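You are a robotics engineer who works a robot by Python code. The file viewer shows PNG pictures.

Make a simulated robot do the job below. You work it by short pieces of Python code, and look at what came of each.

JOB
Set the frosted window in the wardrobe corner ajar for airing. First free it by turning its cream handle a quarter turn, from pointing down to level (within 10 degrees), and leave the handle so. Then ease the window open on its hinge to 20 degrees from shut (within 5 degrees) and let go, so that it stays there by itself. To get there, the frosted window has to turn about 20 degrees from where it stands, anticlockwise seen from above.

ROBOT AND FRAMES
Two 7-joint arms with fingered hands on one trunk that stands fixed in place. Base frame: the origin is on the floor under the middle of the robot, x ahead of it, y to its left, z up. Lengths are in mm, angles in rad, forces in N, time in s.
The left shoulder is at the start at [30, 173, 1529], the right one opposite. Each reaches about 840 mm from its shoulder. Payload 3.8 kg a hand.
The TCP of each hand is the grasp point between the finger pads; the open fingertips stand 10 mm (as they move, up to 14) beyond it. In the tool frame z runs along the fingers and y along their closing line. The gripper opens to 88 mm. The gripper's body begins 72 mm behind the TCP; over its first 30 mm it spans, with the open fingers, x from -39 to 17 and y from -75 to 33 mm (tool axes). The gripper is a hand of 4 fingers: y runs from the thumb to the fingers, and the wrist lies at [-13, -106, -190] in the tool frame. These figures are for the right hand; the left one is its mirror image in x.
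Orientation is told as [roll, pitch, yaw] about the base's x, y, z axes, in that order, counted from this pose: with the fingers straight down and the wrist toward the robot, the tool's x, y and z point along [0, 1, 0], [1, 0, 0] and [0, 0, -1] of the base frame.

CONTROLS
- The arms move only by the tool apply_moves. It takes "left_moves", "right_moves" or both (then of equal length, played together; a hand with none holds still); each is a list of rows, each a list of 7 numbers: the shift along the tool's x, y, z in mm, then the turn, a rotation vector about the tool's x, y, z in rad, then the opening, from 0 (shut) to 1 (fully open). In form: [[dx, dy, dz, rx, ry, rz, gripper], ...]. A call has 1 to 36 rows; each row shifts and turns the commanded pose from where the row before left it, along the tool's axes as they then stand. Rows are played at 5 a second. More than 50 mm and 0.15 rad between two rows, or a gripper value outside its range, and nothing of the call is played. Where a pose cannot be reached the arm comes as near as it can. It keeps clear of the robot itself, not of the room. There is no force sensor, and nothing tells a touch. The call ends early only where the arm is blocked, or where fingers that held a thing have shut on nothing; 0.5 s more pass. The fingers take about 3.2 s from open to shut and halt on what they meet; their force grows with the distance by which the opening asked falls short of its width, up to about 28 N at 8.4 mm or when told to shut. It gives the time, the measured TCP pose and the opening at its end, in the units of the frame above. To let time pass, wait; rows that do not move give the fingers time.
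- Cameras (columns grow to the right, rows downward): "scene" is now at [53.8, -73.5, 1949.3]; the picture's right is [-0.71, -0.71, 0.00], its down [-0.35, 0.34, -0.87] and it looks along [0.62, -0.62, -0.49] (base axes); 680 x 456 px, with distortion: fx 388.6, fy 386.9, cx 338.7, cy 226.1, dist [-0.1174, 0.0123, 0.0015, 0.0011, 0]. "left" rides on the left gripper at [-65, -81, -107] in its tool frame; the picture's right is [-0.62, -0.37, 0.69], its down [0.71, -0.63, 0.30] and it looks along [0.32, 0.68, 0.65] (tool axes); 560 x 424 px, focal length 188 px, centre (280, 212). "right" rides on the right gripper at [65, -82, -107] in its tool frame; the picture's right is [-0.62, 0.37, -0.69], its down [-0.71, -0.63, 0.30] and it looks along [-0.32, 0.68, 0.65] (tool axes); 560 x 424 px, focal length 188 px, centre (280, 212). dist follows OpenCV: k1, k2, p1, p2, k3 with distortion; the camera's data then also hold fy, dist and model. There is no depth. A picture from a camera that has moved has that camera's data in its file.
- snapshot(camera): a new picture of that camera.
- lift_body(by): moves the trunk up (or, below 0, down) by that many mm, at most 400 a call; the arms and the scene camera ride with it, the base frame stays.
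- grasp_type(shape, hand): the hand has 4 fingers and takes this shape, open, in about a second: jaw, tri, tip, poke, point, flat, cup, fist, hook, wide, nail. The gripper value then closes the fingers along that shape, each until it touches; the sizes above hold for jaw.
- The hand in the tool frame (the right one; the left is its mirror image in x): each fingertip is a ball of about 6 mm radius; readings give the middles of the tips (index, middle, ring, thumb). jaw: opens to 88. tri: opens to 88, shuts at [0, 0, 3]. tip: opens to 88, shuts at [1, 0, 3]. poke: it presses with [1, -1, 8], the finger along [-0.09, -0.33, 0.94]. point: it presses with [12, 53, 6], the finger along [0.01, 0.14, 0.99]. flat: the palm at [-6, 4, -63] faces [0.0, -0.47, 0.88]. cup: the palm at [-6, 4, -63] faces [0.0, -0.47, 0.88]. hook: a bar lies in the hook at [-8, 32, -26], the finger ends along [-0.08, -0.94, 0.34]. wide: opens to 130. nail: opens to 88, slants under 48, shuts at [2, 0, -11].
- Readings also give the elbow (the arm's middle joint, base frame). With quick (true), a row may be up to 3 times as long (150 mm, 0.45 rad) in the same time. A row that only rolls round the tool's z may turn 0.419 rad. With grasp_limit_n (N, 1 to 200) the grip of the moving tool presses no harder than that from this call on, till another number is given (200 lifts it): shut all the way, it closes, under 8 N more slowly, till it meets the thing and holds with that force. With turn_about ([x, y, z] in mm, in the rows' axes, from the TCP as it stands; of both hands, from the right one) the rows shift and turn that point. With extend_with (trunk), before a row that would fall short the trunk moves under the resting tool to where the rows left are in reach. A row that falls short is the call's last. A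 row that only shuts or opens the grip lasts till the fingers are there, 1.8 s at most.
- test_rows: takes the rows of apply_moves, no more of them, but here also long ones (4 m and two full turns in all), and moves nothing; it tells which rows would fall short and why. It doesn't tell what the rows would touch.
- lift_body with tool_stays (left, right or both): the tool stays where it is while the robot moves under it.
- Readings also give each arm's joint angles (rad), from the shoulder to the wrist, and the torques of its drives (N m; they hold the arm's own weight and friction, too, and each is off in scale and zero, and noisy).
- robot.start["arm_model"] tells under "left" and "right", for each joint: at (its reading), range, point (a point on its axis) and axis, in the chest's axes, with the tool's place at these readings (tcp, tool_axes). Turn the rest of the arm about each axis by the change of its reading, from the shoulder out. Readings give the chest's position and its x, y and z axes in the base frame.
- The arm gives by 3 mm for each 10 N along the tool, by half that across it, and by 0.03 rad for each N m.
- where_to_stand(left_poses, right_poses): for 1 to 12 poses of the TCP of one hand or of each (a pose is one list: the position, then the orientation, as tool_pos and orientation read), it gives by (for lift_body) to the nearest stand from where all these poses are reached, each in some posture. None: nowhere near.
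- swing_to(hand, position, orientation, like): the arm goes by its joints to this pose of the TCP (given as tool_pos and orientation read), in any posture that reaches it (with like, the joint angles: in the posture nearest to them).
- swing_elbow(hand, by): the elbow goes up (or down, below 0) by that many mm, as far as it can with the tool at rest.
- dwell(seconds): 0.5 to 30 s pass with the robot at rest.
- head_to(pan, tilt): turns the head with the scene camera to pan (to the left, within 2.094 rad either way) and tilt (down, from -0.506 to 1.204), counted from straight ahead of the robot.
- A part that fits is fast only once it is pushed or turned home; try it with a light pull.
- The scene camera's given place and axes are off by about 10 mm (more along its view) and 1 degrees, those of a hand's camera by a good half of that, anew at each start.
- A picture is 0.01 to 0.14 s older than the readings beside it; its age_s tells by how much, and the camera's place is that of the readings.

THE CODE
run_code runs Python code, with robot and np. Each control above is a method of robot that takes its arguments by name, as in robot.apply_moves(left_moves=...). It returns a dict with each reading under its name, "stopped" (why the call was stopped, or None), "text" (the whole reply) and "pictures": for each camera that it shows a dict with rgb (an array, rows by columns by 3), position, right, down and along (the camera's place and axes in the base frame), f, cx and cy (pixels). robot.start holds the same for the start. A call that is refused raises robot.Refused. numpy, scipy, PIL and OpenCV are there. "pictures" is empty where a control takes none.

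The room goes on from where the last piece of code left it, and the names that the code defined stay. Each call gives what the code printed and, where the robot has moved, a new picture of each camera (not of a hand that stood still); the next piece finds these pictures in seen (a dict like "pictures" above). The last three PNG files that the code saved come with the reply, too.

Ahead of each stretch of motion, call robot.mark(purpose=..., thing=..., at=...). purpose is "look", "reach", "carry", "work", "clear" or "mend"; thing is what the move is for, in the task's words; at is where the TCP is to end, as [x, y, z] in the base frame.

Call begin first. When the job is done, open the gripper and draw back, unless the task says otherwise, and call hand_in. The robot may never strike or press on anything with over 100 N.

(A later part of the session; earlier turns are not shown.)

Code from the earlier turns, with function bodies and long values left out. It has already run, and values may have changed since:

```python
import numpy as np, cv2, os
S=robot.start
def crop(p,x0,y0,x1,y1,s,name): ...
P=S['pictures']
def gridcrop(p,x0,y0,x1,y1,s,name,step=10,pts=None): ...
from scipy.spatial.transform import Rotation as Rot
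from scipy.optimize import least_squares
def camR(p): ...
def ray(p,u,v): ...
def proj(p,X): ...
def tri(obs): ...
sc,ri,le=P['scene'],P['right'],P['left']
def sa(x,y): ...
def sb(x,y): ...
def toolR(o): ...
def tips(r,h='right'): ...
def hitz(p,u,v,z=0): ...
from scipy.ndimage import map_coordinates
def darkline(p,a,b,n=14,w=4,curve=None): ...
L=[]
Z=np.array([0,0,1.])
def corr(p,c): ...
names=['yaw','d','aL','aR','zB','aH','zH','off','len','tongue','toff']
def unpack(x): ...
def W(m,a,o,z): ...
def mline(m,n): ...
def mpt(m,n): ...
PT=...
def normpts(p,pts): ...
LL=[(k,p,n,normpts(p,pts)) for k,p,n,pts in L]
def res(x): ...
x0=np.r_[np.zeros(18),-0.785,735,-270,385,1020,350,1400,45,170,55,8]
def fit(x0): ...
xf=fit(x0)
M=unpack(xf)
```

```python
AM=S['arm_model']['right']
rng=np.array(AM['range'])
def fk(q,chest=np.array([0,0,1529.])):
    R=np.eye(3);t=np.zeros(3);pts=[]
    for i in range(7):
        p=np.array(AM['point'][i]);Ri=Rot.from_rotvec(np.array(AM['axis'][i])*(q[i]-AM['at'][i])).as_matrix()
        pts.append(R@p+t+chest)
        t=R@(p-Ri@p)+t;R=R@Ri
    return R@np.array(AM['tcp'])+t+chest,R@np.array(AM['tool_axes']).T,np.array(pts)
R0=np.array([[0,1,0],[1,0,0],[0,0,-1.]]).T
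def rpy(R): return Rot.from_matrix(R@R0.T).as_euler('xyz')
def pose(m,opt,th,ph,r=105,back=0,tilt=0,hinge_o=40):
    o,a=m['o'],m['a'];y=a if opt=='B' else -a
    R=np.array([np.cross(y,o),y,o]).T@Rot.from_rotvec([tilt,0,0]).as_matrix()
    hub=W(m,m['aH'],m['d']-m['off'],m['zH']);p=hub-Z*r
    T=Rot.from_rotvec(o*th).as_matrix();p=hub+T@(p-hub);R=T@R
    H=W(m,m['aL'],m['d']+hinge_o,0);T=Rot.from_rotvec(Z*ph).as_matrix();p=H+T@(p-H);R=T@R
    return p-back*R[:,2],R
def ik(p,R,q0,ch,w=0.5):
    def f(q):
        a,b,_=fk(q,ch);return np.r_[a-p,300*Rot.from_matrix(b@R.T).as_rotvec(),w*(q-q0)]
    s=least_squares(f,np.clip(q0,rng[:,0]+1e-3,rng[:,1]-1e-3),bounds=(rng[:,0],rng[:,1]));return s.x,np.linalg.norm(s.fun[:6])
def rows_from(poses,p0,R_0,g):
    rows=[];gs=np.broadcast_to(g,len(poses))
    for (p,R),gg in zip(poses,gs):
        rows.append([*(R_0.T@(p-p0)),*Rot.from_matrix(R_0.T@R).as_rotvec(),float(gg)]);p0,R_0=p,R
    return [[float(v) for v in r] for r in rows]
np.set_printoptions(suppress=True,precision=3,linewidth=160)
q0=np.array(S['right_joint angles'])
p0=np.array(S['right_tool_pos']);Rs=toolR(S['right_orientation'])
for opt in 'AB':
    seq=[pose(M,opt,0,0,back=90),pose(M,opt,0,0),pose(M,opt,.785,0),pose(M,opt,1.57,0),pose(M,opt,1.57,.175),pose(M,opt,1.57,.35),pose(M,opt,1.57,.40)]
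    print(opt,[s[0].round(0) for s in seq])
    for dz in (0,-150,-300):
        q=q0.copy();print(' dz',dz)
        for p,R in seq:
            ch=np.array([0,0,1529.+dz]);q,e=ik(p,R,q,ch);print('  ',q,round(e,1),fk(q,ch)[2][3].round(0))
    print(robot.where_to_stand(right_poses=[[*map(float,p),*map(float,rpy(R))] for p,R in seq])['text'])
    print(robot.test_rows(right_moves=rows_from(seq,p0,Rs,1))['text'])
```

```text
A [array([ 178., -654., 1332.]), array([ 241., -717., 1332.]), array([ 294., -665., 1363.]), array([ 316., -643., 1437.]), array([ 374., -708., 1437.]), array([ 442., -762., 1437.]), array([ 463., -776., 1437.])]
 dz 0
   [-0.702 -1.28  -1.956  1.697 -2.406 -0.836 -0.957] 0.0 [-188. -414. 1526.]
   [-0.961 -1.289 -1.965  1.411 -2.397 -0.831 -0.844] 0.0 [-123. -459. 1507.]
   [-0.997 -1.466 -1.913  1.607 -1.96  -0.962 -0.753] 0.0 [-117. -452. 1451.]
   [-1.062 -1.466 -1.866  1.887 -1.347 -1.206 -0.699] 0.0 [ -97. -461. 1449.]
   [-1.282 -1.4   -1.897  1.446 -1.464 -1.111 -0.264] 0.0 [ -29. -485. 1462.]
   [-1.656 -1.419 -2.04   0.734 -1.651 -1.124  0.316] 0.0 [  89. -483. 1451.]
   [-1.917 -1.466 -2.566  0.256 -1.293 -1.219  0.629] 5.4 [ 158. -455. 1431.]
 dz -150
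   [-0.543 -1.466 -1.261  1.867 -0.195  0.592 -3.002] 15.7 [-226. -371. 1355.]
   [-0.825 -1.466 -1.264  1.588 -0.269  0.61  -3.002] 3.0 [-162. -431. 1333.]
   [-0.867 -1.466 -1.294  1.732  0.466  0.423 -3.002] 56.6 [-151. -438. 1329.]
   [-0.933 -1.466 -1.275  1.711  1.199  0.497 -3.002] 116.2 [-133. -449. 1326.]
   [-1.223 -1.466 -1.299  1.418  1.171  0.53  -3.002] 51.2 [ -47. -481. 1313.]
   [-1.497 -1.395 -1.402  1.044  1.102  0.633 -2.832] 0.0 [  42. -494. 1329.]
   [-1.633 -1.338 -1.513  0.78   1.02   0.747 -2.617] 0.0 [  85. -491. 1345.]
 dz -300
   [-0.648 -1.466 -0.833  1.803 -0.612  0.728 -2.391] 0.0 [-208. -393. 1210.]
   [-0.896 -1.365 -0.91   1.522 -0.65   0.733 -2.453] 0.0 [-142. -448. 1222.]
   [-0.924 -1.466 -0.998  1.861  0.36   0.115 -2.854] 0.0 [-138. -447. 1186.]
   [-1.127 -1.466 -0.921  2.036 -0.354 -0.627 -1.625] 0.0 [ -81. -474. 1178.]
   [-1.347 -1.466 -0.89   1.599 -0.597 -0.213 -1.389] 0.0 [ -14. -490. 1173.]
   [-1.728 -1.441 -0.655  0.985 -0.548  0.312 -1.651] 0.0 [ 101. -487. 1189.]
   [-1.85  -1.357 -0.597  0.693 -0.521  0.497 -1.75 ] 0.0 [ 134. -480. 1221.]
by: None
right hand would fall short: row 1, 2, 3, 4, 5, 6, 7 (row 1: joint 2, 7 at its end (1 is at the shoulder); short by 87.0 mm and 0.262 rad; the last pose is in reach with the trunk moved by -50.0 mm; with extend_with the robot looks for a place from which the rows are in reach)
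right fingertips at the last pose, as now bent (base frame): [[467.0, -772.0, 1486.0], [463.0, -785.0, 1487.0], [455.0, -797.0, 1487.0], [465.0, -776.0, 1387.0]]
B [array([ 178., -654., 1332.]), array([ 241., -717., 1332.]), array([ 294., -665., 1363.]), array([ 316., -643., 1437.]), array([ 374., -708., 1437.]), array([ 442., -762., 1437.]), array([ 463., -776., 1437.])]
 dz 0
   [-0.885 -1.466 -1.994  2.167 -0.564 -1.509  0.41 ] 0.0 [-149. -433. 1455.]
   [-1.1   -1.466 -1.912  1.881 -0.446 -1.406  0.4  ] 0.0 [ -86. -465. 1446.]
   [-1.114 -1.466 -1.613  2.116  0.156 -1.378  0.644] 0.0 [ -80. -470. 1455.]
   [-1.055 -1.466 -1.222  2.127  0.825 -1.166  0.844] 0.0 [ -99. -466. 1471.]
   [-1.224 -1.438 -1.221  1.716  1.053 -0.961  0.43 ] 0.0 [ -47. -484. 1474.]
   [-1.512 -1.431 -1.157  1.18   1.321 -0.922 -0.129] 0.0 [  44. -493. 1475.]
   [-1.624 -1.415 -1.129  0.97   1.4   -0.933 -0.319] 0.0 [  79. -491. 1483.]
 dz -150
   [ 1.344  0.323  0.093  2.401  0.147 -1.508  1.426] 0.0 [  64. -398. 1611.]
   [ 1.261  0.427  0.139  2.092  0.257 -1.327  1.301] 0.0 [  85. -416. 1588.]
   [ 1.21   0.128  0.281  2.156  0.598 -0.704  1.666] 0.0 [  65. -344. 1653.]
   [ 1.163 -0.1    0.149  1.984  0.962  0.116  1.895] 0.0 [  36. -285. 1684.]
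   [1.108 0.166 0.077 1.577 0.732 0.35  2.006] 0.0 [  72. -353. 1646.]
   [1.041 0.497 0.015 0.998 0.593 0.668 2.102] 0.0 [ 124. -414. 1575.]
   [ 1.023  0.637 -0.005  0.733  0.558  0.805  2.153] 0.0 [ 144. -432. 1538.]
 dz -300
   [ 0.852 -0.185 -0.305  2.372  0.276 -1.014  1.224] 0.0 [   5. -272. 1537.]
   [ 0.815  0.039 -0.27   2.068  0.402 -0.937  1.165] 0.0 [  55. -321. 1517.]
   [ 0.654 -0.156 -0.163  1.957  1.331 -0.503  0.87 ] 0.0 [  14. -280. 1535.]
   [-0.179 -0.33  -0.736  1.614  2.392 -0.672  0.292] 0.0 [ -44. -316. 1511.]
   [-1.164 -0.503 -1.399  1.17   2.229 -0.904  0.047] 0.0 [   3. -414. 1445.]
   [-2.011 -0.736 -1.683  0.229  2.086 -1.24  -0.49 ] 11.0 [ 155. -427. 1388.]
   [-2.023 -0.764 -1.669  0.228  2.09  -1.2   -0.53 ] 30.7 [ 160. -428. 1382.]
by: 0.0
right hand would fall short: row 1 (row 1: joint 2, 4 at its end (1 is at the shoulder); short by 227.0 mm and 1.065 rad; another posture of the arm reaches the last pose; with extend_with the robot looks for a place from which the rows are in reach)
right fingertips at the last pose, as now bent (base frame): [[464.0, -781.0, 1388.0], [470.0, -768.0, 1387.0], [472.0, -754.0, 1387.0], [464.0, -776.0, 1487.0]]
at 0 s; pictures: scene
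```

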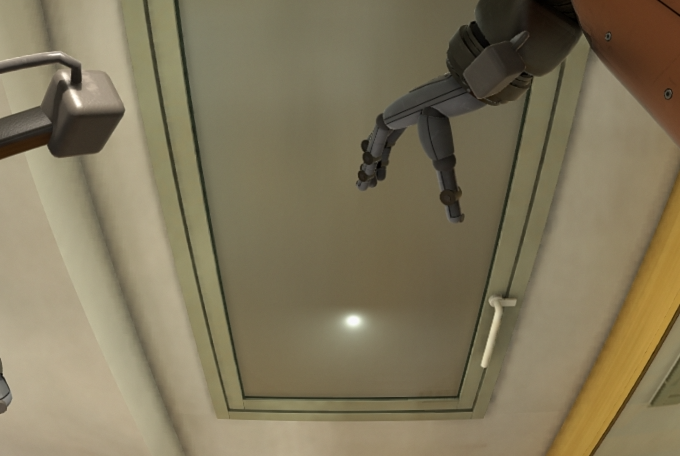

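```python
from scipy.spatial.transform import Slerp
def interp(a,b,n,ease=True):
    ts=np.linspace(0,1,n+1)[1:]
    if ease: ts=0.5*ts+0.5*(3*ts**2-2*ts**3)
    rv=Rot.from_matrix(a[1].T@b[1]).as_rotvec()
    return [(a[0]+(b[0]-a[0])*t,a[1]@Rot.from_rotvec(rv*t).as_matrix()) for t in ts]
mid=rng.mean(1);half=(rng[:,1]-rng[:,0])/2
for opt in 'AB':
  for dz in (-150,-200,-250,-300,-350):
    up=np.array([0,0,-dz])
    pre=pose(M,opt,0,0,back=70)
    seq=interp((p0-up,Rs),pre,22)+[pose(M,opt,0,0)]+[pose(M,opt,t,0) for t in np.linspace(0,1.57,7)[1:]]+[pose(M,opt,1.57,t) for t in np.linspace(0,.38,6)[1:]]
    r=robot.test_rows(right_moves=rows_from(seq,p0-up,Rs,1))
    print(opt,dz,r['text'].split('\n')[0][:260])
    q=q0.copy();ch=np.array([0,0,1529.+dz])
    for i,(p,R) in enumerate(seq):
        q,e=ik(p,R,q,ch)
        if i in (10,21,22,25,28,33): print('    ',i,q,round(e,1),fk(q,ch)[2][3].round(0))
print(r.keys())
```

```text
A -150 right hand would fall short: row 22, 23, 24, 25, 26, 27, 28, 29, 30, 31, 32 (row 22: joint 2, 7 at its end (1 is at the shoulder); short by 11.0 mm and 0.035 rad; another posture of the arm reaches the last pose; with extend_with the robot looks for a place fr
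     10 [ 0.172 -0.769 -0.581  2.143  0.037  0.494 -1.717] 0.0 [-173. -245. 1622.]
     21 [-0.604 -1.466 -1.264  1.813 -0.211  0.589 -3.002] 12.5 [-214. -385. 1349.]
     22 [-0.825 -1.466 -1.264  1.588 -0.269  0.61  -3.002] 3.0 [-162. -431. 1333.]
     25 [-0.867 -1.466 -1.294  1.732  0.466  0.423 -3.002] 56.6 [-151. -438. 1329.]
     28 [-0.933 -1.466 -1.275  1.711  1.199  0.497 -3.002] 116.2 [-133. -449. 1326.]
     33 [-1.572 -1.361 -1.46   0.897  1.046  0.695 -2.704] 0.0 [  66. -493. 1338.]
A -200 right hand would fall short: row 25, 26, 27, 28, 29, 30, 31, 32 (row 25: joint 2, 7 at its end (1 is at the shoulder); short by 14.0 mm and 0.14 rad; another posture of the arm reaches the last pose; with extend_with the robot looks for a place from which the 
     10 [ 0.208 -0.753 -0.526  2.076  0.054  0.56  -1.691] 0.0 [-168. -239. 1578.]
     21 [-0.608 -1.466 -1.153  1.816 -0.284  0.605 -2.875] 0.0 [-214. -386. 1303.]
     22 [-0.816 -1.404 -1.189  1.592 -0.298  0.613 -2.888] 0.0 [-162. -434. 1305.]
     25 [-0.87  -1.466 -1.198  1.791  0.48   0.321 -3.002] 37.5 [-151. -439. 1282.]
     28 [-0.966 -1.466 -1.115  1.727  1.18   0.323 -3.002] 111.3 [-125. -454. 1279.]
     33 [-1.571 -1.309 -1.373  0.916  0.992  0.597 -2.653] 0.0 [  65. -495. 1308.]
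A -250 right hand would fall short: row 26, 27, 28, 29, 30, 31, 32 (row 26: joint 2, 7 at its end (1 is at the shoulder); short by 15.0 mm and 0.14 rad; another posture of the arm reaches the last pose; with extend_with the robot looks for a place from which the rows
     10 [ 0.24  -0.734 -0.476  2.004  0.069  0.626 -1.665] 0.0 [-161. -235. 1534.]
     21 [-0.617 -1.418 -1.041  1.795 -0.36   0.629 -2.703] 0.0 [-210. -391. 1271.]
     22 [-0.824 -1.35  -1.093  1.57  -0.381  0.638 -2.727] 0.0 [-158. -438. 1275.]
     25 [-0.887 -1.466 -1.102  1.836  0.495  0.218 -3.002] 17.9 [-147. -442. 1234.]
     28 [-1.042 -1.466 -0.942  1.719  1.135  0.122 -3.002] 104.6 [-106. -464. 1231.]
     33 [-1.587 -1.243 -1.312  0.894  0.928  0.519 -2.569] 0.0 [  69. -495. 1281.]
A -300 right hand would fall short: row 27, 28, 29, 30, 31, 32 (row 27: joint 2, 7 at its end (1 is at the shoulder); short by 19.0 mm and 0.192 rad; another posture of the arm reaches the last pose; with extend_with the robot looks for a place from which the rows ar
     10 [ 0.268 -0.713 -0.432  1.926  0.082  0.692 -1.639] 0.0 [-154. -231. 1490.]
     21 [-0.598 -1.311 -0.982  1.748 -0.291  0.644 -2.653] 0.0 [-207. -393. 1257.]
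     22 [-0.809 -1.239 -1.058  1.522 -0.317  0.657 -2.678] 0.0 [-154. -439. 1262.]
     25 [-0.924 -1.466 -0.998  1.861  0.36   0.115 -2.854] 0.0 [-138. -447. 1186.]
     28 [-1.038 -1.34  -1.013  2.036 -0.46  -0.693 -1.378] 0.0 [-101. -470. 1219.]
     33 [-1.775 -1.382 -0.683  0.826 -0.406  0.403 -1.773] 0.0 [ 115. -486. 1209.]
A -350 every row is in reach
     10 [ 0.295 -0.689 -0.393  1.843  0.094  0.759 -1.615] 0.0 [-146. -229. 1446.]
     21 [-0.579 -1.201 -0.93   1.676 -0.218  0.675 -2.612] 0.0 [-200. -393. 1244.]
     22 [-0.799 -1.126 -1.029  1.446 -0.247  0.693 -2.638] 0.0 [-146. -437. 1248.]
     25 [-0.93  -1.367 -0.927  1.813  0.006  0.092 -2.404] 0.0 [-133. -453. 1169.]
     28 [-1.254 -1.466 -0.748  1.969 -0.062 -0.611 -1.981] 0.0 [ -46. -485. 1129.]
     33 [-1.76  -1.194 -0.901  0.698 -0.031  0.399 -1.898] 0.0 [ 112. -485. 1213.]
B -150 every row is in reach
     10 [ 0.074 -0.95  -0.723  2.374  0.727 -0.042 -0.925] 0.0 [-218. -250. 1574.]
     21 [-0.81  -1.466 -1.472  2.337 -0.205 -1.441 -0.002] 0.0 [-165. -427. 1326.]
     22 [-0.997 -1.437 -1.468  2.093 -0.182 -1.383 -0.006] 0.0 [-114. -459. 1324.]
     25 [-1.186 -1.466 -1.128  2.157  0.441 -1.611  0.273] 0.0 [ -60. -479. 1320.]
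     28 [-1.347 -1.466 -0.719  1.985  0.97  -1.66   0.585] 0.0 [ -18. -490. 1328.]
     33 [-1.779 -1.263 -0.755  0.853  1.16  -1.284 -0.305] 0.0 [ 116. -486. 1395.]
B -200 every row is in reach
     10 [ 0.177 -0.895 -0.645  2.321  0.77   0.043 -0.888] 0.0 [-204. -231. 1546.]
     21 [-0.819 -1.466 -1.29   2.358 -0.062 -1.453 -0.137] 0.0 [-163. -430. 1282.]
     22 [-1.004 -1.426 -1.316  2.111 -0.072 -1.394 -0.137] 0.0 [-112. -461. 1283.]
     25 [-1.271 -1.466 -0.963  2.116  0.485 -1.715  0.136] 0.0 [ -36. -486. 1273.]
     28 [-1.531 -1.447 -0.541  1.886  0.89  -1.863  0.464] 0.0 [  36. -495. 1287.]
     33 [-1.908 -1.159 -0.594  0.66   1.011 -1.373 -0.395] 0.0 [ 143. -472. 1386.]
B -250 right hand would fall short: row 34 (row 34: the arm is stretched; short by 6.0 mm and 0.017 rad; the last pose is in reach with the trunk moved by 50.0 mm; with extend_with the robot looks for a place from which the rows are in reach)
     10 [ 0.288 -0.845 -0.569  2.261  0.801  0.133 -0.842] 0.0 [-188. -213. 1517.]
     21 [-0.814 -1.371 -1.153  2.348  0.102 -1.472 -0.17 ] 0.0 [-162. -435. 1267.]
     22 [-0.998 -1.327 -1.217  2.103  0.066 -1.41  -0.173] 0.0 [-110. -466. 1268.]
     25 [-1.315 -1.377 -0.866  2.049  0.566 -1.77   0.086] 0.0 [ -23. -492. 1253.]
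     28 [-1.601 -1.331 -0.478  1.763  0.892 -1.928  0.424] 0.0 [  56. -497. 1276.]
     33 [-2.065 -0.922 -0.626  0.229  1.013 -1.318 -0.556] 4.0 [ 162. -437. 1415.]
B -300 right hand would fall short: row 34 (row 34: the arm is stretched; short by 30.0 mm and 0.07 rad; no clear posture reaches the last pose from here; it does with the tool turned by [-0.14, -0.349, -0.367] rad about the base axes; with extend_with the robot look
     10 [ 0.399 -0.803 -0.496  2.197  0.814  0.223 -0.783] 0.0 [-171. -196. 1483.]
     21 [-0.717 -1.133 -1.077  2.309  0.301 -1.427 -0.033] 0.0 [-164. -423. 1300.]
     22 [-0.923 -1.088 -1.197  2.068  0.258 -1.374 -0.047] 0.0 [-112. -457. 1297.]
     25 [-1.212 -1.128 -0.885  1.958  0.792 -1.668  0.202] 0.0 [ -43. -485. 1284.]
     28 [-1.465 -1.103 -0.571  1.614  1.122 -1.78   0.502] 0.0 [  20. -490. 1297.]
     33 [-2.04  -0.823 -1.021  0.228  1.415 -1.293 -0.499] 22.8 [ 158. -428. 1384.]
B -350 right hand would fall short: row 33, 34 (row 33: the arm is stretched; short by 22.0 mm and 0.052 rad; no clear posture reaches the last pose from here; with extend_with the robot looks for a place from which the rows are in reach)
     10 [ 0.501 -0.769 -0.429  2.127  0.81   0.308 -0.713] 0.0 [-154. -182. 1447.]
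     21 [-0.563 -0.911 -0.976  2.242  0.487 -1.31   0.084] 0.0 [-159. -392. 1327.]
     22 [-0.806 -0.844 -1.164  2.007  0.446 -1.269  0.076] 0.0 [-107. -429. 1325.]
     25 [-1.062 -0.866 -0.899  1.841  1.03  -1.493  0.274] 0.0 [ -59. -453. 1317.]
     28 [-1.301 -0.852 -0.674  1.432  1.389 -1.59   0.506] 0.0 [  -8. -462. 1322.]
     33 [-2.045 -0.75  -1.151  0.228  1.54  -1.29  -0.462] 43.9 [ 154. -418. 1351.]
dict_keys(['stopped', 'text', 'right hand would fall short', 'right fingertips at the last pose, as now bent (base frame)', 'pictures'])
at 0 s; pictures: scene
```

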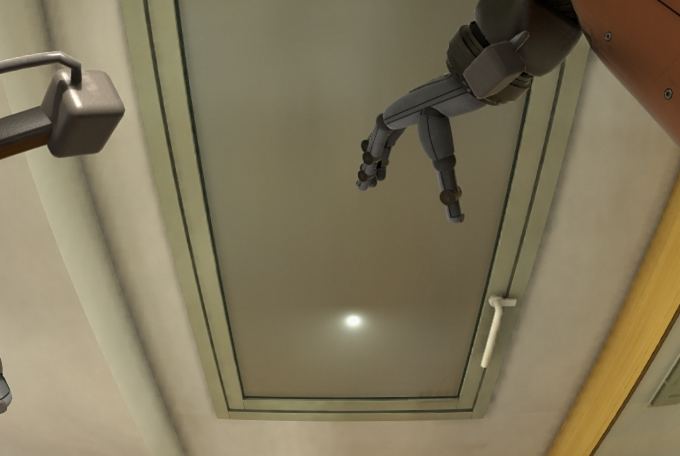

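```python
robot.mark(purpose='reach',thing='cream handle of the frosted window',at=[float(v) for v in pose(M,'B',0,0)[0]])
r1=robot.lift_body(by=-180)
print(r1['text'])
```

```text
clock: 2.8
left_tool_pos: [292.6, -38.4, 1617.7]
left_orientation: [0.0, 0.0, 0.001]
left_finger_gap: 87.5
left_shape: jaw
left_fingertips: [[-5.4, 48.9, 1.7], [8.9, 50.0, 3.7], [22.2, 49.9, 0.6], [0.0, -49.4, 0.8]]
left_joint angles: [-1.25, 0.152, -0.131, 1.377, -0.703, 1.588, 0.981]
left_joint torques: [-1.23, -3.51, 1.21, -4.42, -0.44, -0.33, 0.08]
left_elbow: [60.7, 207.1, 1672.5]
right_tool_pos: [242.0, -354.1, 1620.5]
right_orientation: [-0.001, 0.001, -0.001]
right_finger_gap: 88.1
right_shape: jaw
right_fingertips: [[5.1, 49.2, 2.1], [-9.8, 50.1, 3.0], [-22.7, 50.0, 0.1], [0.0, -50.1, 1.5]]
right_joint angles: [0.745, -0.501, 0.166, 1.45, 0.175, 1.464, -0.641]
right_joint torques: [-0.68, -3.05, 1.18, -4.45, 0.3, -0.47, 0.08]
right_elbow: [-55.5, -194.3, 1659.9]
trunk travel left (down, up): [-356.0, 234.0]
chest position: [0.2, 1.3, 1349.0]
chest axes: [[1.0, 0.0, 0.0], [0.0, 1.0, -0.0001], [0.0, 0.0001, 1.0]]
head pan, tilt: [-0.784, 0.508]
at 3 s; pictures: scene, right, left
```

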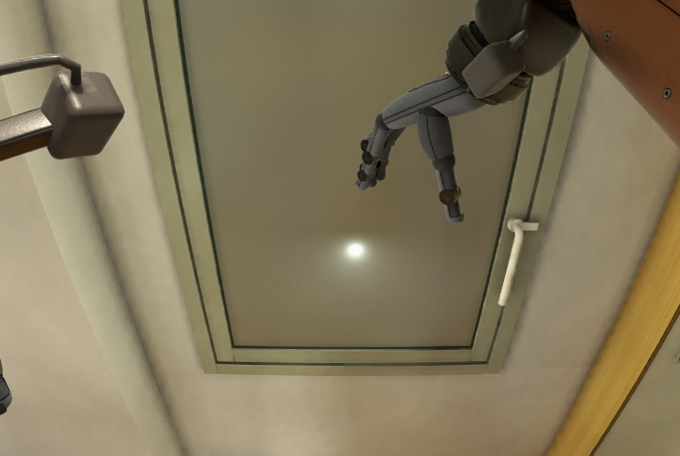

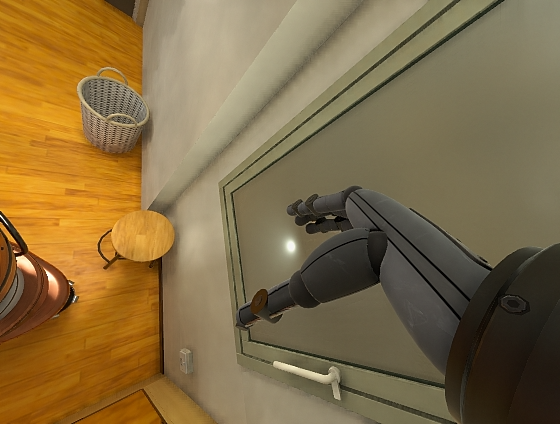

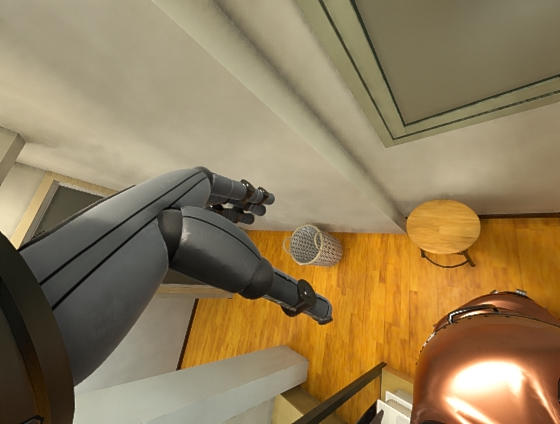

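```python
P1=dict(seen)
def cp(k,p): return corr(p,M['c'][k])
hp=np.array([mpt(M,n) for n in ('tip','tongue','bend','hub')])
gridcrop(P1['scene'],480,205,560,315,9,'a.png',10,proj(cp('scene',P1['scene']),hp))
gridcrop(P1['right'],262,345,357,410,11,'b.png',10,proj(cp('right',P1['right']),hp))
print(proj(cp('scene',P1['scene']),hp),proj(cp('right',P1['right']),hp))
def addline(k,p,n,s0,s1,cnt=12,w=3.5):
    q=cp(k,p)
    f=lambda s: W(M,s,M['d'],M['zB']) if n=='B' else W(M,M['a'+n],M['d'],s)
    a,b=proj(q,f(s0))[0],proj(q,f(s1))[0]
    pts=darkline(p,a,b,cnt,w);print(k,n,a,b,len(pts))
    if len(pts): LL.append((k,p,n,normpts(p,pts)))
    return pts
addline('scene',P1['scene'],'L',1080,1750);addline('scene',P1['scene'],'B',-255,355);addline('scene',P1['scene'],'R',1080,1230,5);addline('scene',P1['scene'],'R',1470,1650,6)
addline('right',P1['right'],'L',1080,1800);addline('right',P1['right'],'B',-255,180);addline('right',P1['right'],'R',1080,1200,4);addline('right',P1['right'],'R',1470,1590,6)
addline('left',P1['left'],'L',1080,1480);addline('left',P1['left'],'B',-255,150);
```

```text
[[501.427 302.588]
 [537.529 224.942]
 [518.899 233.067]
 [515.421 226.162]] [[274.445 363.761]
 [338.534 398.448]
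 [325.962 379.275]
 [331.99  374.894]]
scene L [215.584 359.388] [150.468  38.247] 12
scene B [219.195 361.755] [484.311 361.854] 12
scene R [487.287 359.519] [501.832 309.955] 5
scene R [529.476 207.343] [553.276 106.892] 6
right L [224.024 185.849] [431.418  20.089] 12
right B [223.31  188.107] [235.717 297.131] 12
right R [243.377 353.804] [266.177 361.353] 4
right R [351.733 389.679] [421.715 412.849] 6
left L [392.526 137.546] [338.276  35.208] 12
left B [395.412 138.06 ] [620.209  72.23 ] 11
at 3 s; pictures: a.png, b.png
```

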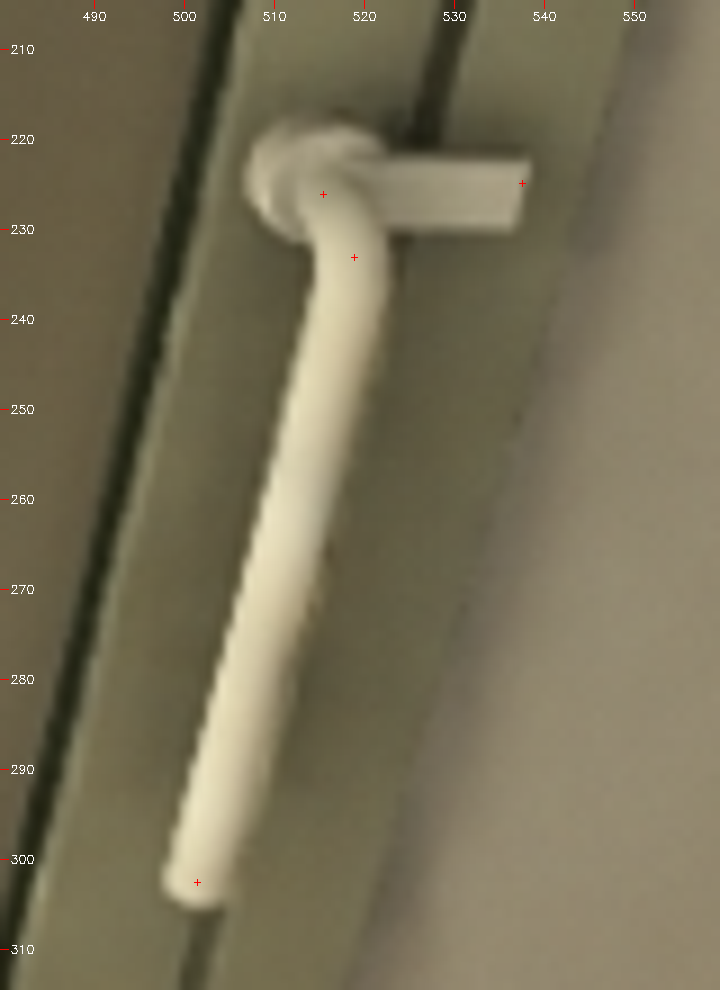

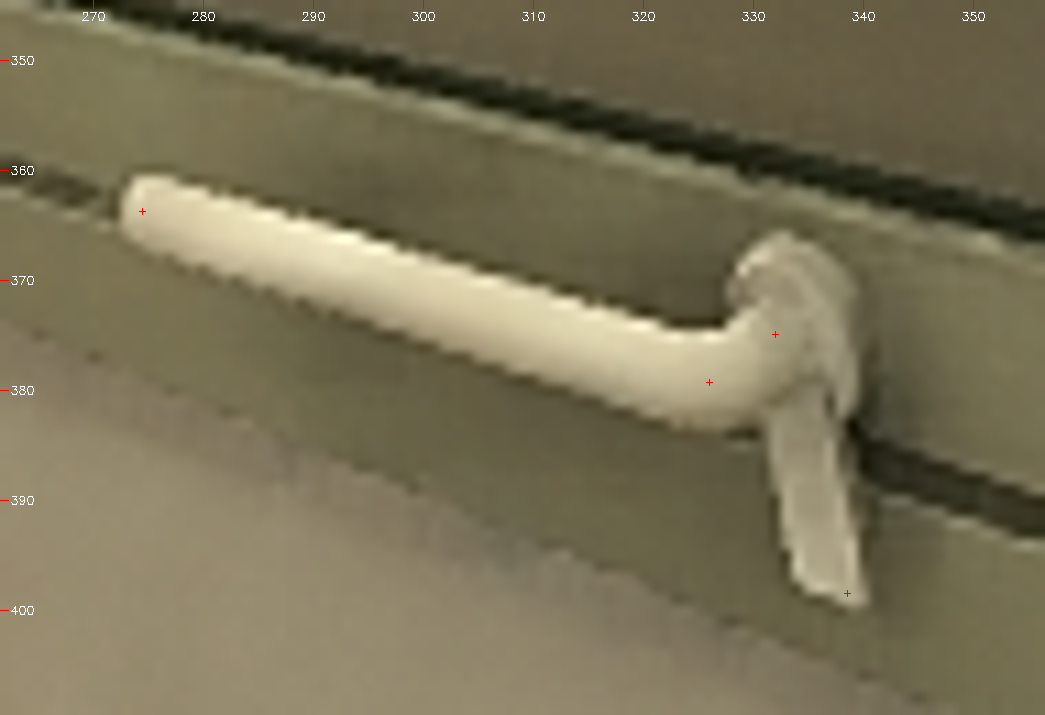

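```python
k,p,n,D=LL[-1]; uv=D[:,:2]/D[:,2:]*p['f']+[p['cx'],p['cy']]; LL[-1]=(k,p,n,D[uv[:,0]<556])
PT+=[('scene',P1['scene'],'tip',(501.3,302.8),.6),('scene',P1['scene'],'tongue',(537.5,226),.7),('right',P1['right'],'tip',(274.6,363.8),.6),('right',P1['right'],'tongue',(337,398.7),.7)]
xf=fit(xf);M=unpack(xf)
p1=np.array(r1['right_tool_pos']);R1=toolR(r1['right_orientation'])
RG=105
pre=pose(M,'B',0,0,r=RG,back=55)
# curved path: ends moving along the tool axis
N=25
ts=np.linspace(0,1,N+1)[1:];e=0.6*ts+0.4*(3*ts**2-2*ts**3)
c=pre[0]-M['o']*45+Z*25
rv=Rot.from_matrix(R1.T@pre[1]).as_rotvec()
path=[((1-t)**2*p1+2*t*(1-t)*c+t*t*pre[0],R1@Rot.from_rotvec(rv*t).as_matrix()) for t in e]
g=np.linspace(1,0.7,N)
rows=rows_from(path,p1,R1,g)
print(np.linalg.norm(np.array(rows)[:,:3],axis=1).max(),np.linalg.norm(np.array(rows)[:,3:6],axis=1).max())
rest=[pose(M,'B',0,0,r=RG)]+[pose(M,'B',t,0,r=RG) for t in np.linspace(0,1.6,7)[1:]]+[pose(M,'B',1.57,t,r=RG) for t in np.linspace(0,.38,5)[1:]]
print(robot.test_rows(right_moves=rows_from(path+rest,p1,R1,1))['text'])
q=np.array(r1['right_joint angles']);ch=np.array(r1['chest position'])
for i,(p,R) in enumerate(path+rest):
    q,er=ik(p,R,q,ch)
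    if i%3==0: print(i,p.round(0),q,round(er,1),fk(q,ch)[2][3].round(0))
```

```text
cost 8.580990747359007 255
[[ 4.006 -2.76  10.909  0.004  0.002 -0.002]
 [-1.16  -3.588  0.268 -0.002 -0.     0.002]
 [-2.385  3.911  2.054 -0.012  0.002 -0.   ]]
yaw -0.7855 0.0053
d 713.0083 2.5915
aL -263.8415 3.3843
aR 361.8986 3.1594
zB 1068.2529 3.2668
aH 338.3409 3.239
zH 1433.8065 2.6767
off 32.8407 3.3833
len 158.6767 2.9136
tongue 45.0003 2.015
toff 6.0044 3.3971
27.320599587560586 0.12447377554623275
every row is in reach
right fingertips at the last pose, as now bent (base frame): [[456.0, -780.0, 1384.0], [462.0, -767.0, 1383.0], [465.0, -753.0, 1383.0], [457.0, -775.0, 1483.0]]
0 [ 238. -369. 1607.] [ 0.738 -0.526  0.092  1.525  0.207  1.386 -0.671] 0.0 [ -65. -188. 1659.]
3 [ 226. -423. 1558.] [ 0.703 -0.584 -0.153  1.756  0.34   1.116 -0.784] 0.0 [ -87. -185. 1652.]
6 [ 213. -483. 1505.] [ 0.594 -0.597 -0.447  1.957  0.549  0.82  -0.952] 0.0 [-107. -200. 1642.]
9 [ 203. -541. 1452.] [ 0.277 -0.657 -0.822  2.11   0.834  0.487 -1.194] 0.0 [-148. -243. 1611.]
12 [ 196. -591. 1407.] [-0.223 -1.08  -1.053  2.217  0.878 -0.074 -1.343] 0.0 [-232. -315. 1475.]
15 [ 193. -631. 1373.] [-0.488 -1.466 -1.098  2.285  0.432 -0.509 -1.03 ] 0.0 [-237. -356. 1335.]
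18 [ 194. -658. 1349.] [-0.584 -1.466 -1.257  2.316 -0.016 -0.824 -0.463] 0.0 [-218. -379. 1321.]
21 [ 198. -674. 1335.] [-0.724 -1.466 -1.342  2.313 -0.122 -1.163 -0.22 ] 0.0 [-187. -410. 1307.]
24 [ 203. -681. 1329.] [-0.856 -1.466 -1.372  2.286 -0.129 -1.423 -0.083] 0.0 [-153. -434. 1297.]
27 [ 279. -682. 1343.] [-1.153 -1.466 -1.164  2.142  0.282 -1.583  0.09 ] 0.0 [ -69. -475. 1289.]
30 [ 314. -648. 1409.] [-1.383 -1.466 -0.747  2.002  0.815 -1.745  0.418] 0.0 [  -6. -490. 1297.]
33 [ 380. -717. 1434.] [-1.577 -1.396 -0.647  1.464  0.989 -1.528  0.138] 0.0 [  54. -494. 1321.]
at 3 s; pictures: scene
```

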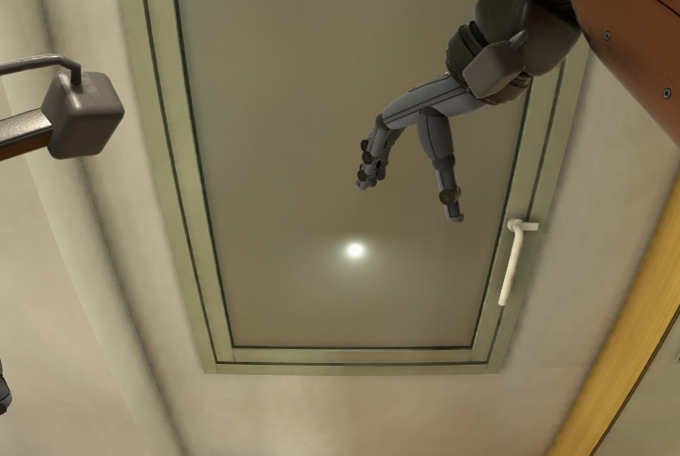

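```python
robot.mark(purpose='reach',thing='cream handle of the frosted window',at=[float(v) for v in pose(M,'B',0,0,r=RG)[0]])
rows=rows_from(path,p1,R1,np.linspace(1,0.55,N))
r2=robot.apply_moves(right_moves=rows)
print(r2['text']);print(pre[0],rpy(pre[1]))
```

```text
clock: 8.1
left_tool_pos: [295.7, -39.4, 1616.6]
left_orientation: [0.0, 0.0, 0.001]
left_finger_gap: 87.5
left_shape: jaw
left_fingertips: [[-5.4, 48.9, 1.7], [8.9, 50.0, 3.7], [22.2, 49.9, 0.6], [0.0, -49.4, 0.8]]
left_joint angles: [-1.272, 0.152, -0.157, 1.379, -0.698, 1.585, 0.979]
left_joint torques: [-1.26, -3.37, 1.05, -4.86, -0.42, -0.22, 0.0]
left_elbow: [58.7, 210.6, 1672.0]
right_tool_pos: [203.8, -681.4, 1326.9]
right_orientation: [1.577, 0.001, -2.36]
right_finger_gap: 48.9
right_shape: jaw
right_fingertips: [[5.1, 29.9, 3.8], [-8.4, 29.3, 2.5], [-22.8, 30.3, -0.2], [0.4, -31.0, 3.3]]
right_joint angles: [-0.84, -1.34, -1.443, 2.292, -0.105, -1.45, 0.059]
right_joint torques: [0.47, 11.0, 6.34, 0.1, -0.86, -0.1, 0.02]
right_elbow: [-153.6, -441.3, 1332.6]
right joints allow a turn about the tool's z of: [2.967, -4.712]
trunk travel left (down, up): [-356.0, 234.0]
chest position: [0.5, 0.9, 1348.7]
chest axes: [[1.0, -0.0001, -0.0003], [0.0001, 1.0, 0.0002], [0.0003, -0.0002, 1.0]]
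head pan, tilt: [-0.784, 0.508]
[ 202.768 -681.318 1328.806] [ 1.571  0.    -2.356]
at 8 s; pictures: scene, right
```

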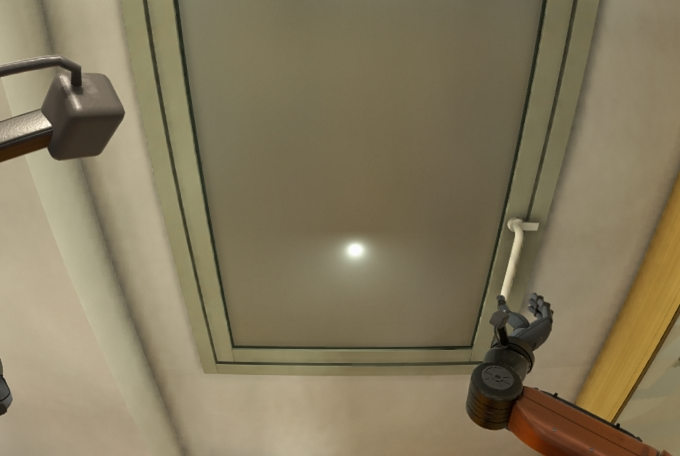

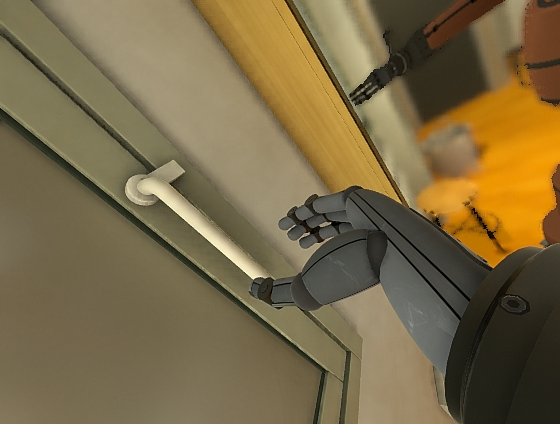

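```python
P2=dict(seen)
def hpts(m):
    return np.array([mpt(m,n) for n in ('tip','tongue','hub')]+[W(m,m['aH'],m['d'],m['zH'])]+[W(m,m['aH'],m['d']-m['off'],m['zH']-s) for s in (0,30,60,90,120)]+[W(m,m['aR'],m['d'],z) for z in (m['zB'],1150,1300,1400,1460,1490)])
gridcrop(P2['right'],100,130,330,320,6,'a.png',10,proj(cp('right',P2['right']),np.vstack([hpts(M),tips(r2)])))
gridcrop(P2['scene'],470,205,570,345,8,'b.png',10,proj(cp('scene',P2['scene']),np.vstack([hpts(M),tips(r2)])))
```

```text
at 8 s; pictures: a.png, b.png
```

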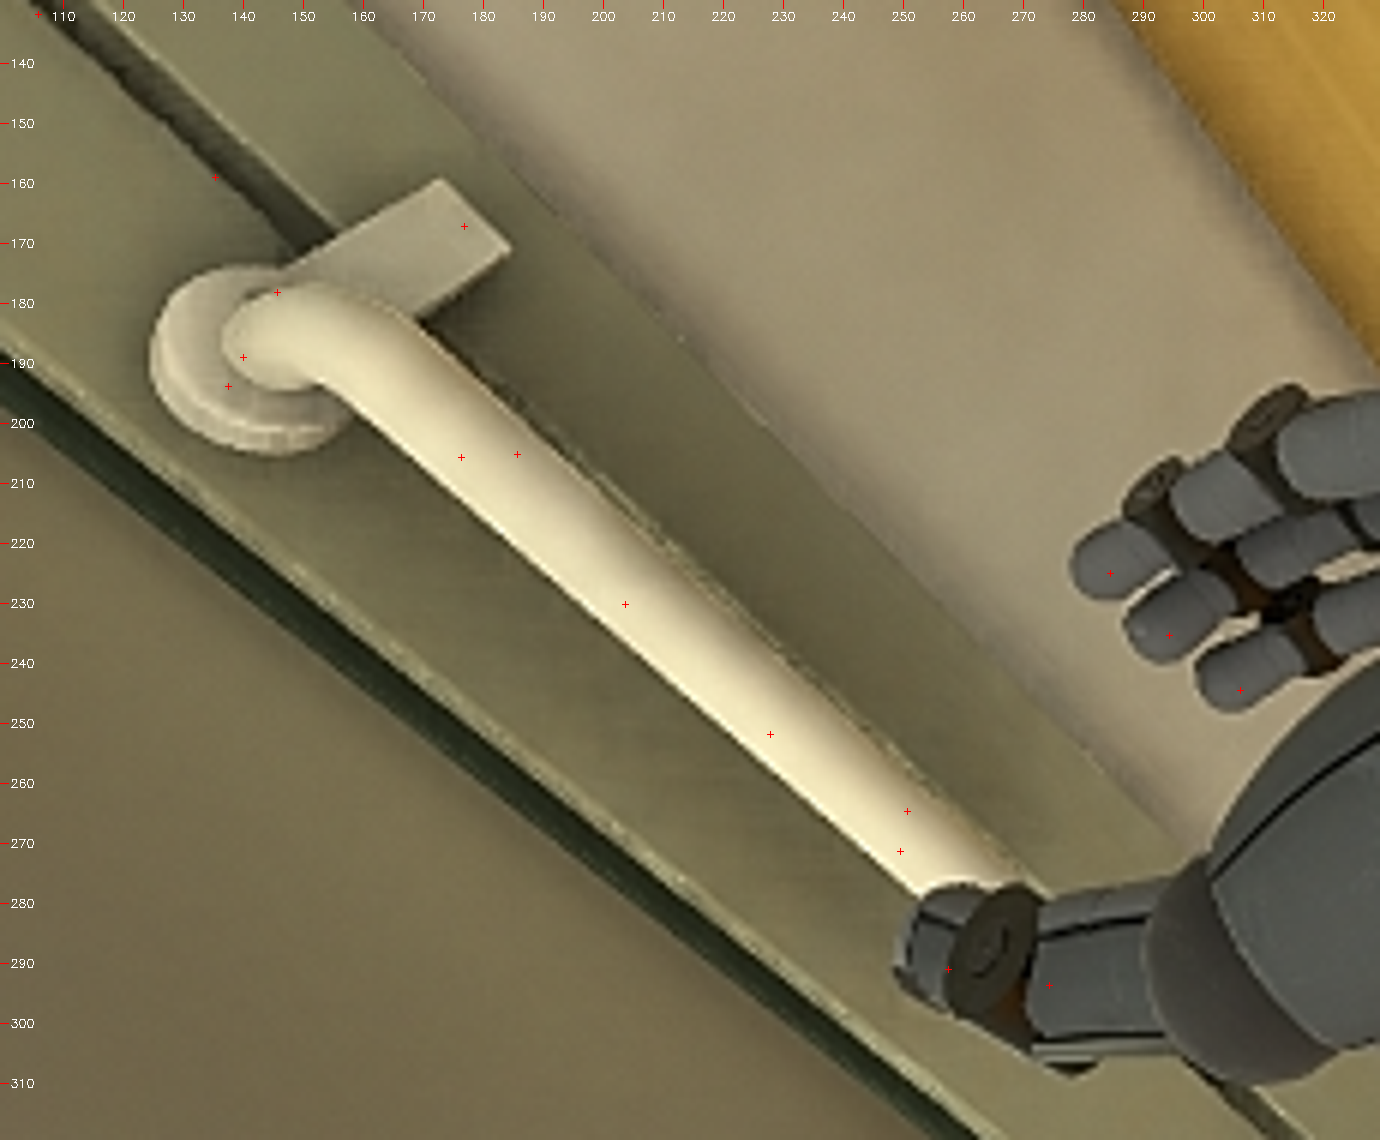

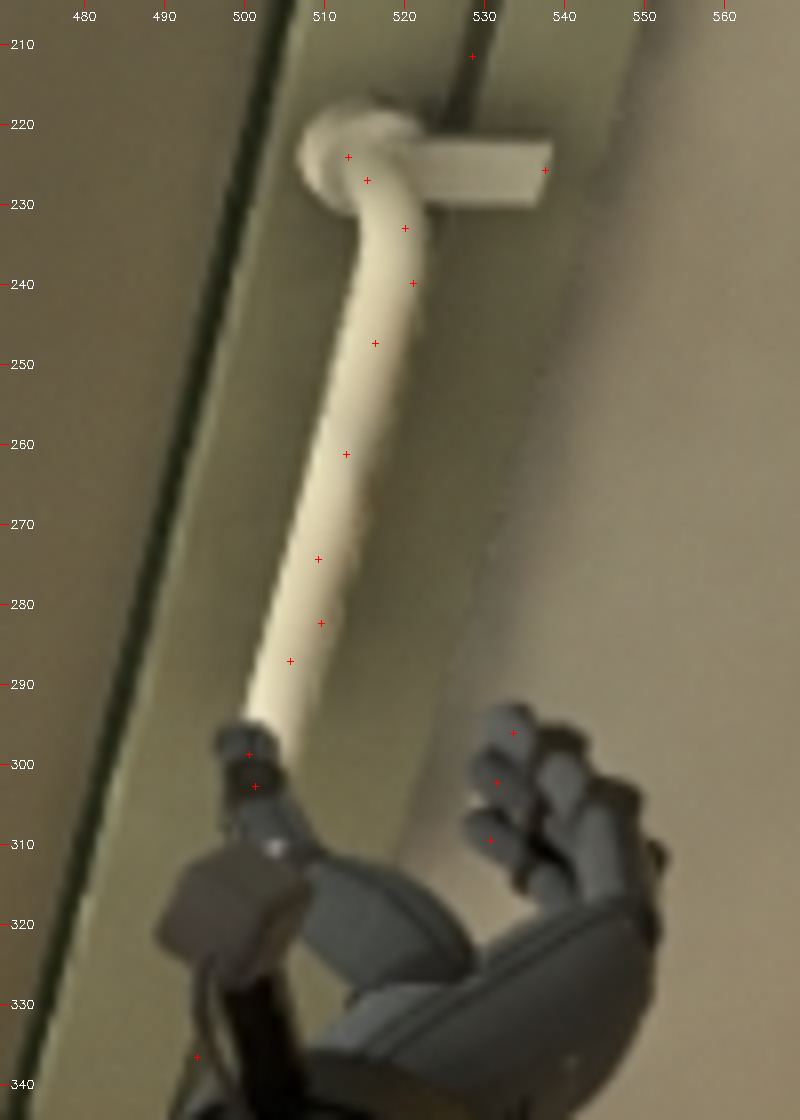

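```python
pr=P2['right'];ps=P2['scene']
def ca(x,y): return (100+x/6-.5,130+y/6-.5)
LL.append(('right',pr,'H',normpts(pr,[ca(480,444),ca(660,606),ca(840,767)])))
LL.append(('right',pr,'R',normpts(pr,[ca(60,0),ca(310,228),ca(1265,1105)])))
LL.append(('scene',P1['scene'],'H',normpts(P1['scene'],[(516.3,247.4),(509.2,274.4),(502.7,298)])))
LL.append(('right',P1['right'],'H',normpts(P1['right'],[(280,365.3),(300,371.7),(318,377.5)])))
PT+=[('right',pr,'tongue',ca(476,213),.8),('right',pr,'hub',ca(272,340),1.5)]
for X,a,b in zip(tips(r2),[(533.6,295.7),(531.8,301.5),(530.5,308.5),(500.3,298)],[(284.3,223.5),(293,234),(305,242.3),(256.5,289)]):
    PT+=[('scene',ps,X,a,1.0),('right',pr,X,b,1.5)]
addline('right',pr,'B',200,350,6,5)
addline('right',pr,'R',1080,1150,4,6)
xf=fit(xf);M=unpack(xf)
gridcrop(P2['right'],100,130,330,320,6,'a.png',10,proj(cp('right',P2['right']),np.vstack([hpts(M),tips(r2)]+[W(M,M['aH']+16*np.cos(t),M['d']-dd,M['zH']+16*np.sin(t)) for t in np.linspace(0,6.28,16) for dd in (0,)])))
print(pose(M,'B',0,0,r=RG))
```

```text
right B [329.603 536.164] [347.09  362.552] 4
right R [344.209 350.386] [319.67  327.891] 4
cost 17.802326982767624 295
[[ 2.558 -2.534  9.592  0.004  0.006  0.   ]
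 [-1.079 -2.702 -1.195 -0.003  0.     0.003]
 [-2.235  4.498  2.04  -0.011  0.003  0.001]]
yaw -0.7881 0.0026
d 712.8564 2.3438
aL -265.0706 2.6089
aR 361.8641 2.2067
zB 1067.7327 3.1344
aH 339.0499 1.8299
zH 1433.9002 1.1169
off 31.3433 2.6423
len 160.6208 2.2848
tongue 44.1312 1.2502
toff 6.2252 2.2718
(array([ 240.207, -722.299, 1328.9  ]), array([[ 0.   , -0.709,  0.705],
       [ 0.   , -0.705, -0.709],
       [ 1.   ,  0.   ,  0.   ]]))
at 8 s; pictures: a.png
```

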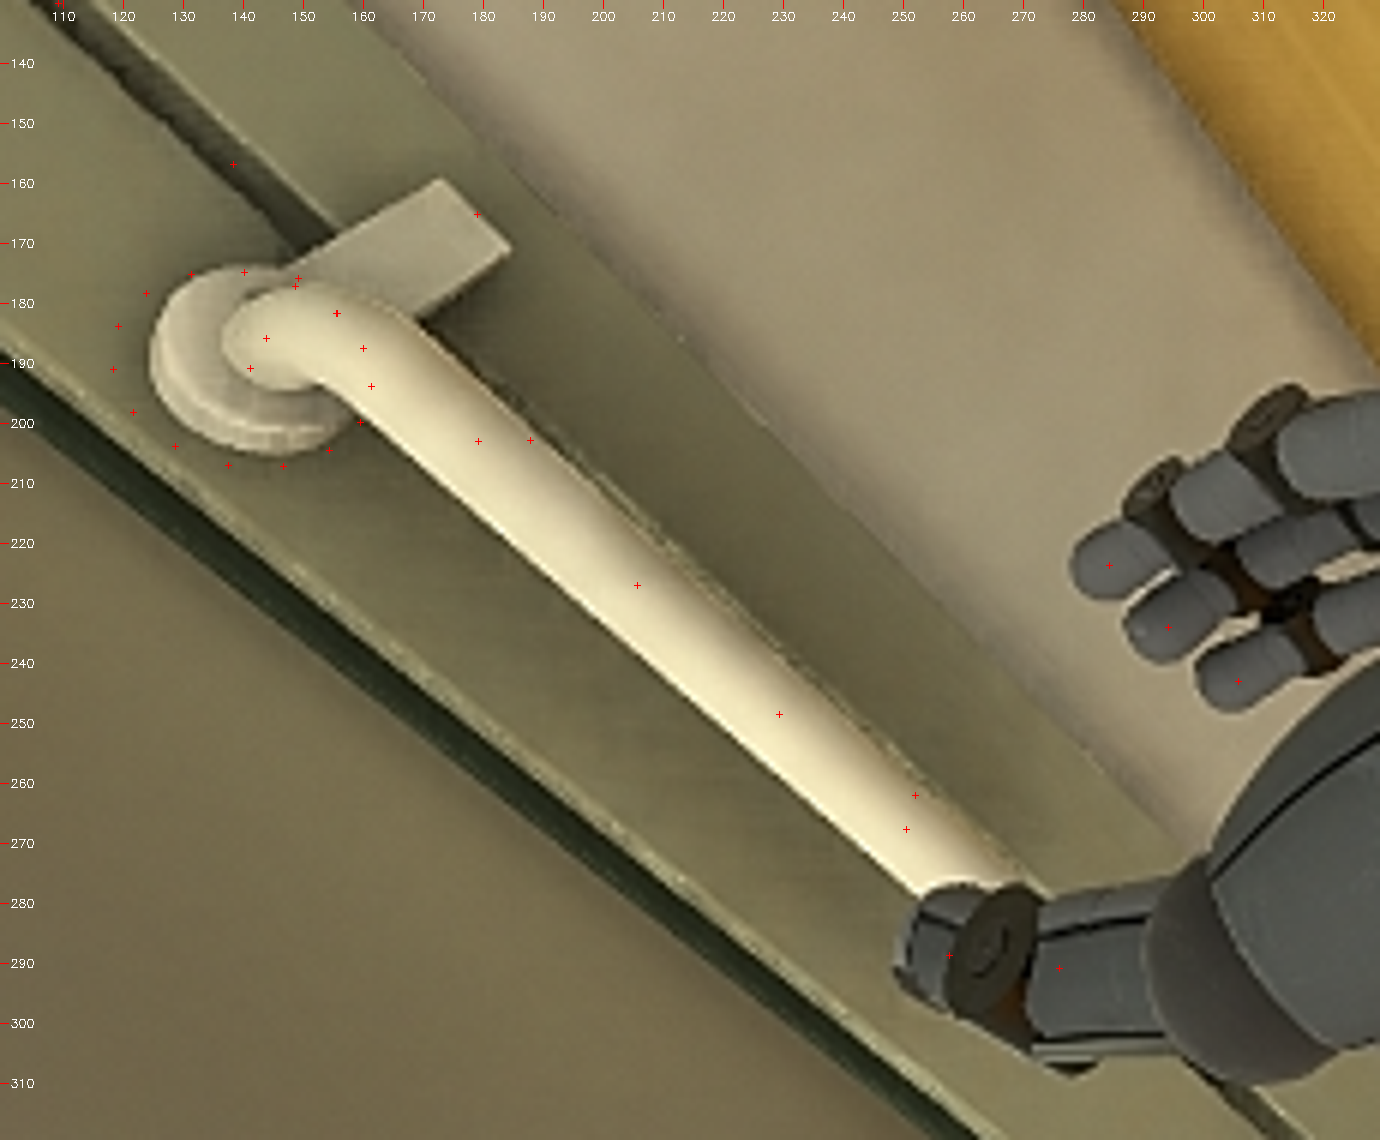

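```python
def cur(r): return np.array(r['right_tool_pos']),toolR(r['right_orientation'])
G=pose(M,'B',0,0,r=RG,back=-1.5)
robot.mark(purpose='reach',thing='cream handle of the frosted window',at=[float(v) for v in G[0]])
path=interp(cur(r2),G,5)
rows=rows_from(path,*cur(r2),np.linspace(0.52,0.4,5))+[[0,0,0,0,0,0,0.]]
r3=robot.apply_moves(right_moves=rows)
print(r3['text']);print(G[0],rpy(G[1]))
```

```text
clock: 11.3
left_tool_pos: [295.5, -39.8, 1617.1]
left_orientation: [0.0, 0.0, 0.001]
left_finger_gap: 87.5
left_shape: jaw
left_fingertips: [[-5.4, 48.9, 1.7], [8.9, 50.0, 3.7], [22.2, 49.9, 0.6], [0.0, -49.4, 0.8]]
left_joint angles: [-1.272, 0.154, -0.157, 1.37, -0.698, 1.59, 0.974]
left_joint torques: [-1.37, -3.03, 1.18, -4.6, -0.46, -0.28, 0.03]
left_elbow: [58.7, 201.1, 1671.1]
right_tool_pos: [240.5, -725.3, 1327.7]
right_orientation: [1.564, -0.005, -2.357]
right_finger_gap: 6.5
right_shape: jaw
right_fingertips: [[5.0, 8.3, 2.9], [-8.6, 9.4, 4.8], [-22.4, 10.6, 0.2], [-0.7, -11.1, 1.8]]
right_joint angles: [-0.972, -1.162, -1.552, 2.08, -0.026, -1.388, 0.206]
right_joint torques: [-0.54, 12.37, 6.45, 0.35, -0.81, -0.04, 0.2]
right_elbow: [-109.2, -466.9, 1379.0]
right joints allow a turn about the tool's z of: [3.142, -4.712]
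trunk travel left (down, up): [-356.0, 234.0]
chest position: [-0.2, -0.4, 1348.4]
chest axes: [[1.0, 0.0001, -0.0001], [-0.0001, 1.0, 0.0004], [0.0001, -0.0004, 1.0]]
head pan, tilt: [-0.784, 0.508]
[ 241.265 -723.362 1328.9  ] [ 1.571  0.    -2.359]
at 11 s; pictures: scene, right
```

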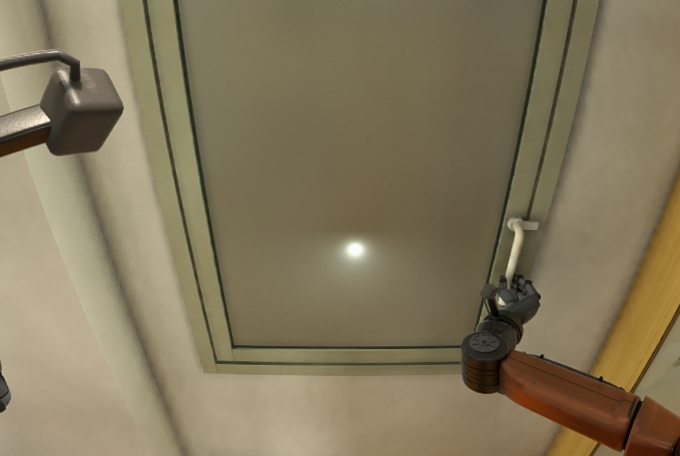

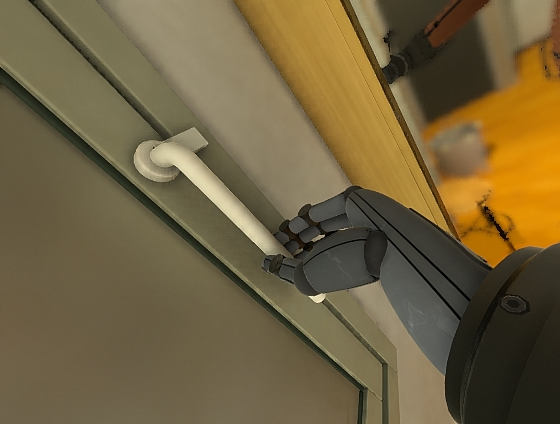

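```python
P3=dict(seen)
gridcrop(P3['right'],120,110,350,320,6,'a.png',10,proj(cp('right',P3['right']),np.vstack([hpts(M),tips(r3)])))
gridcrop(P3['scene'],470,205,570,345,8,'b.png',10,proj(cp('scene',P3['scene']),np.vstack([hpts(M),tips(r3)])))
```

```text
at 11 s; pictures: a.png, b.png
```

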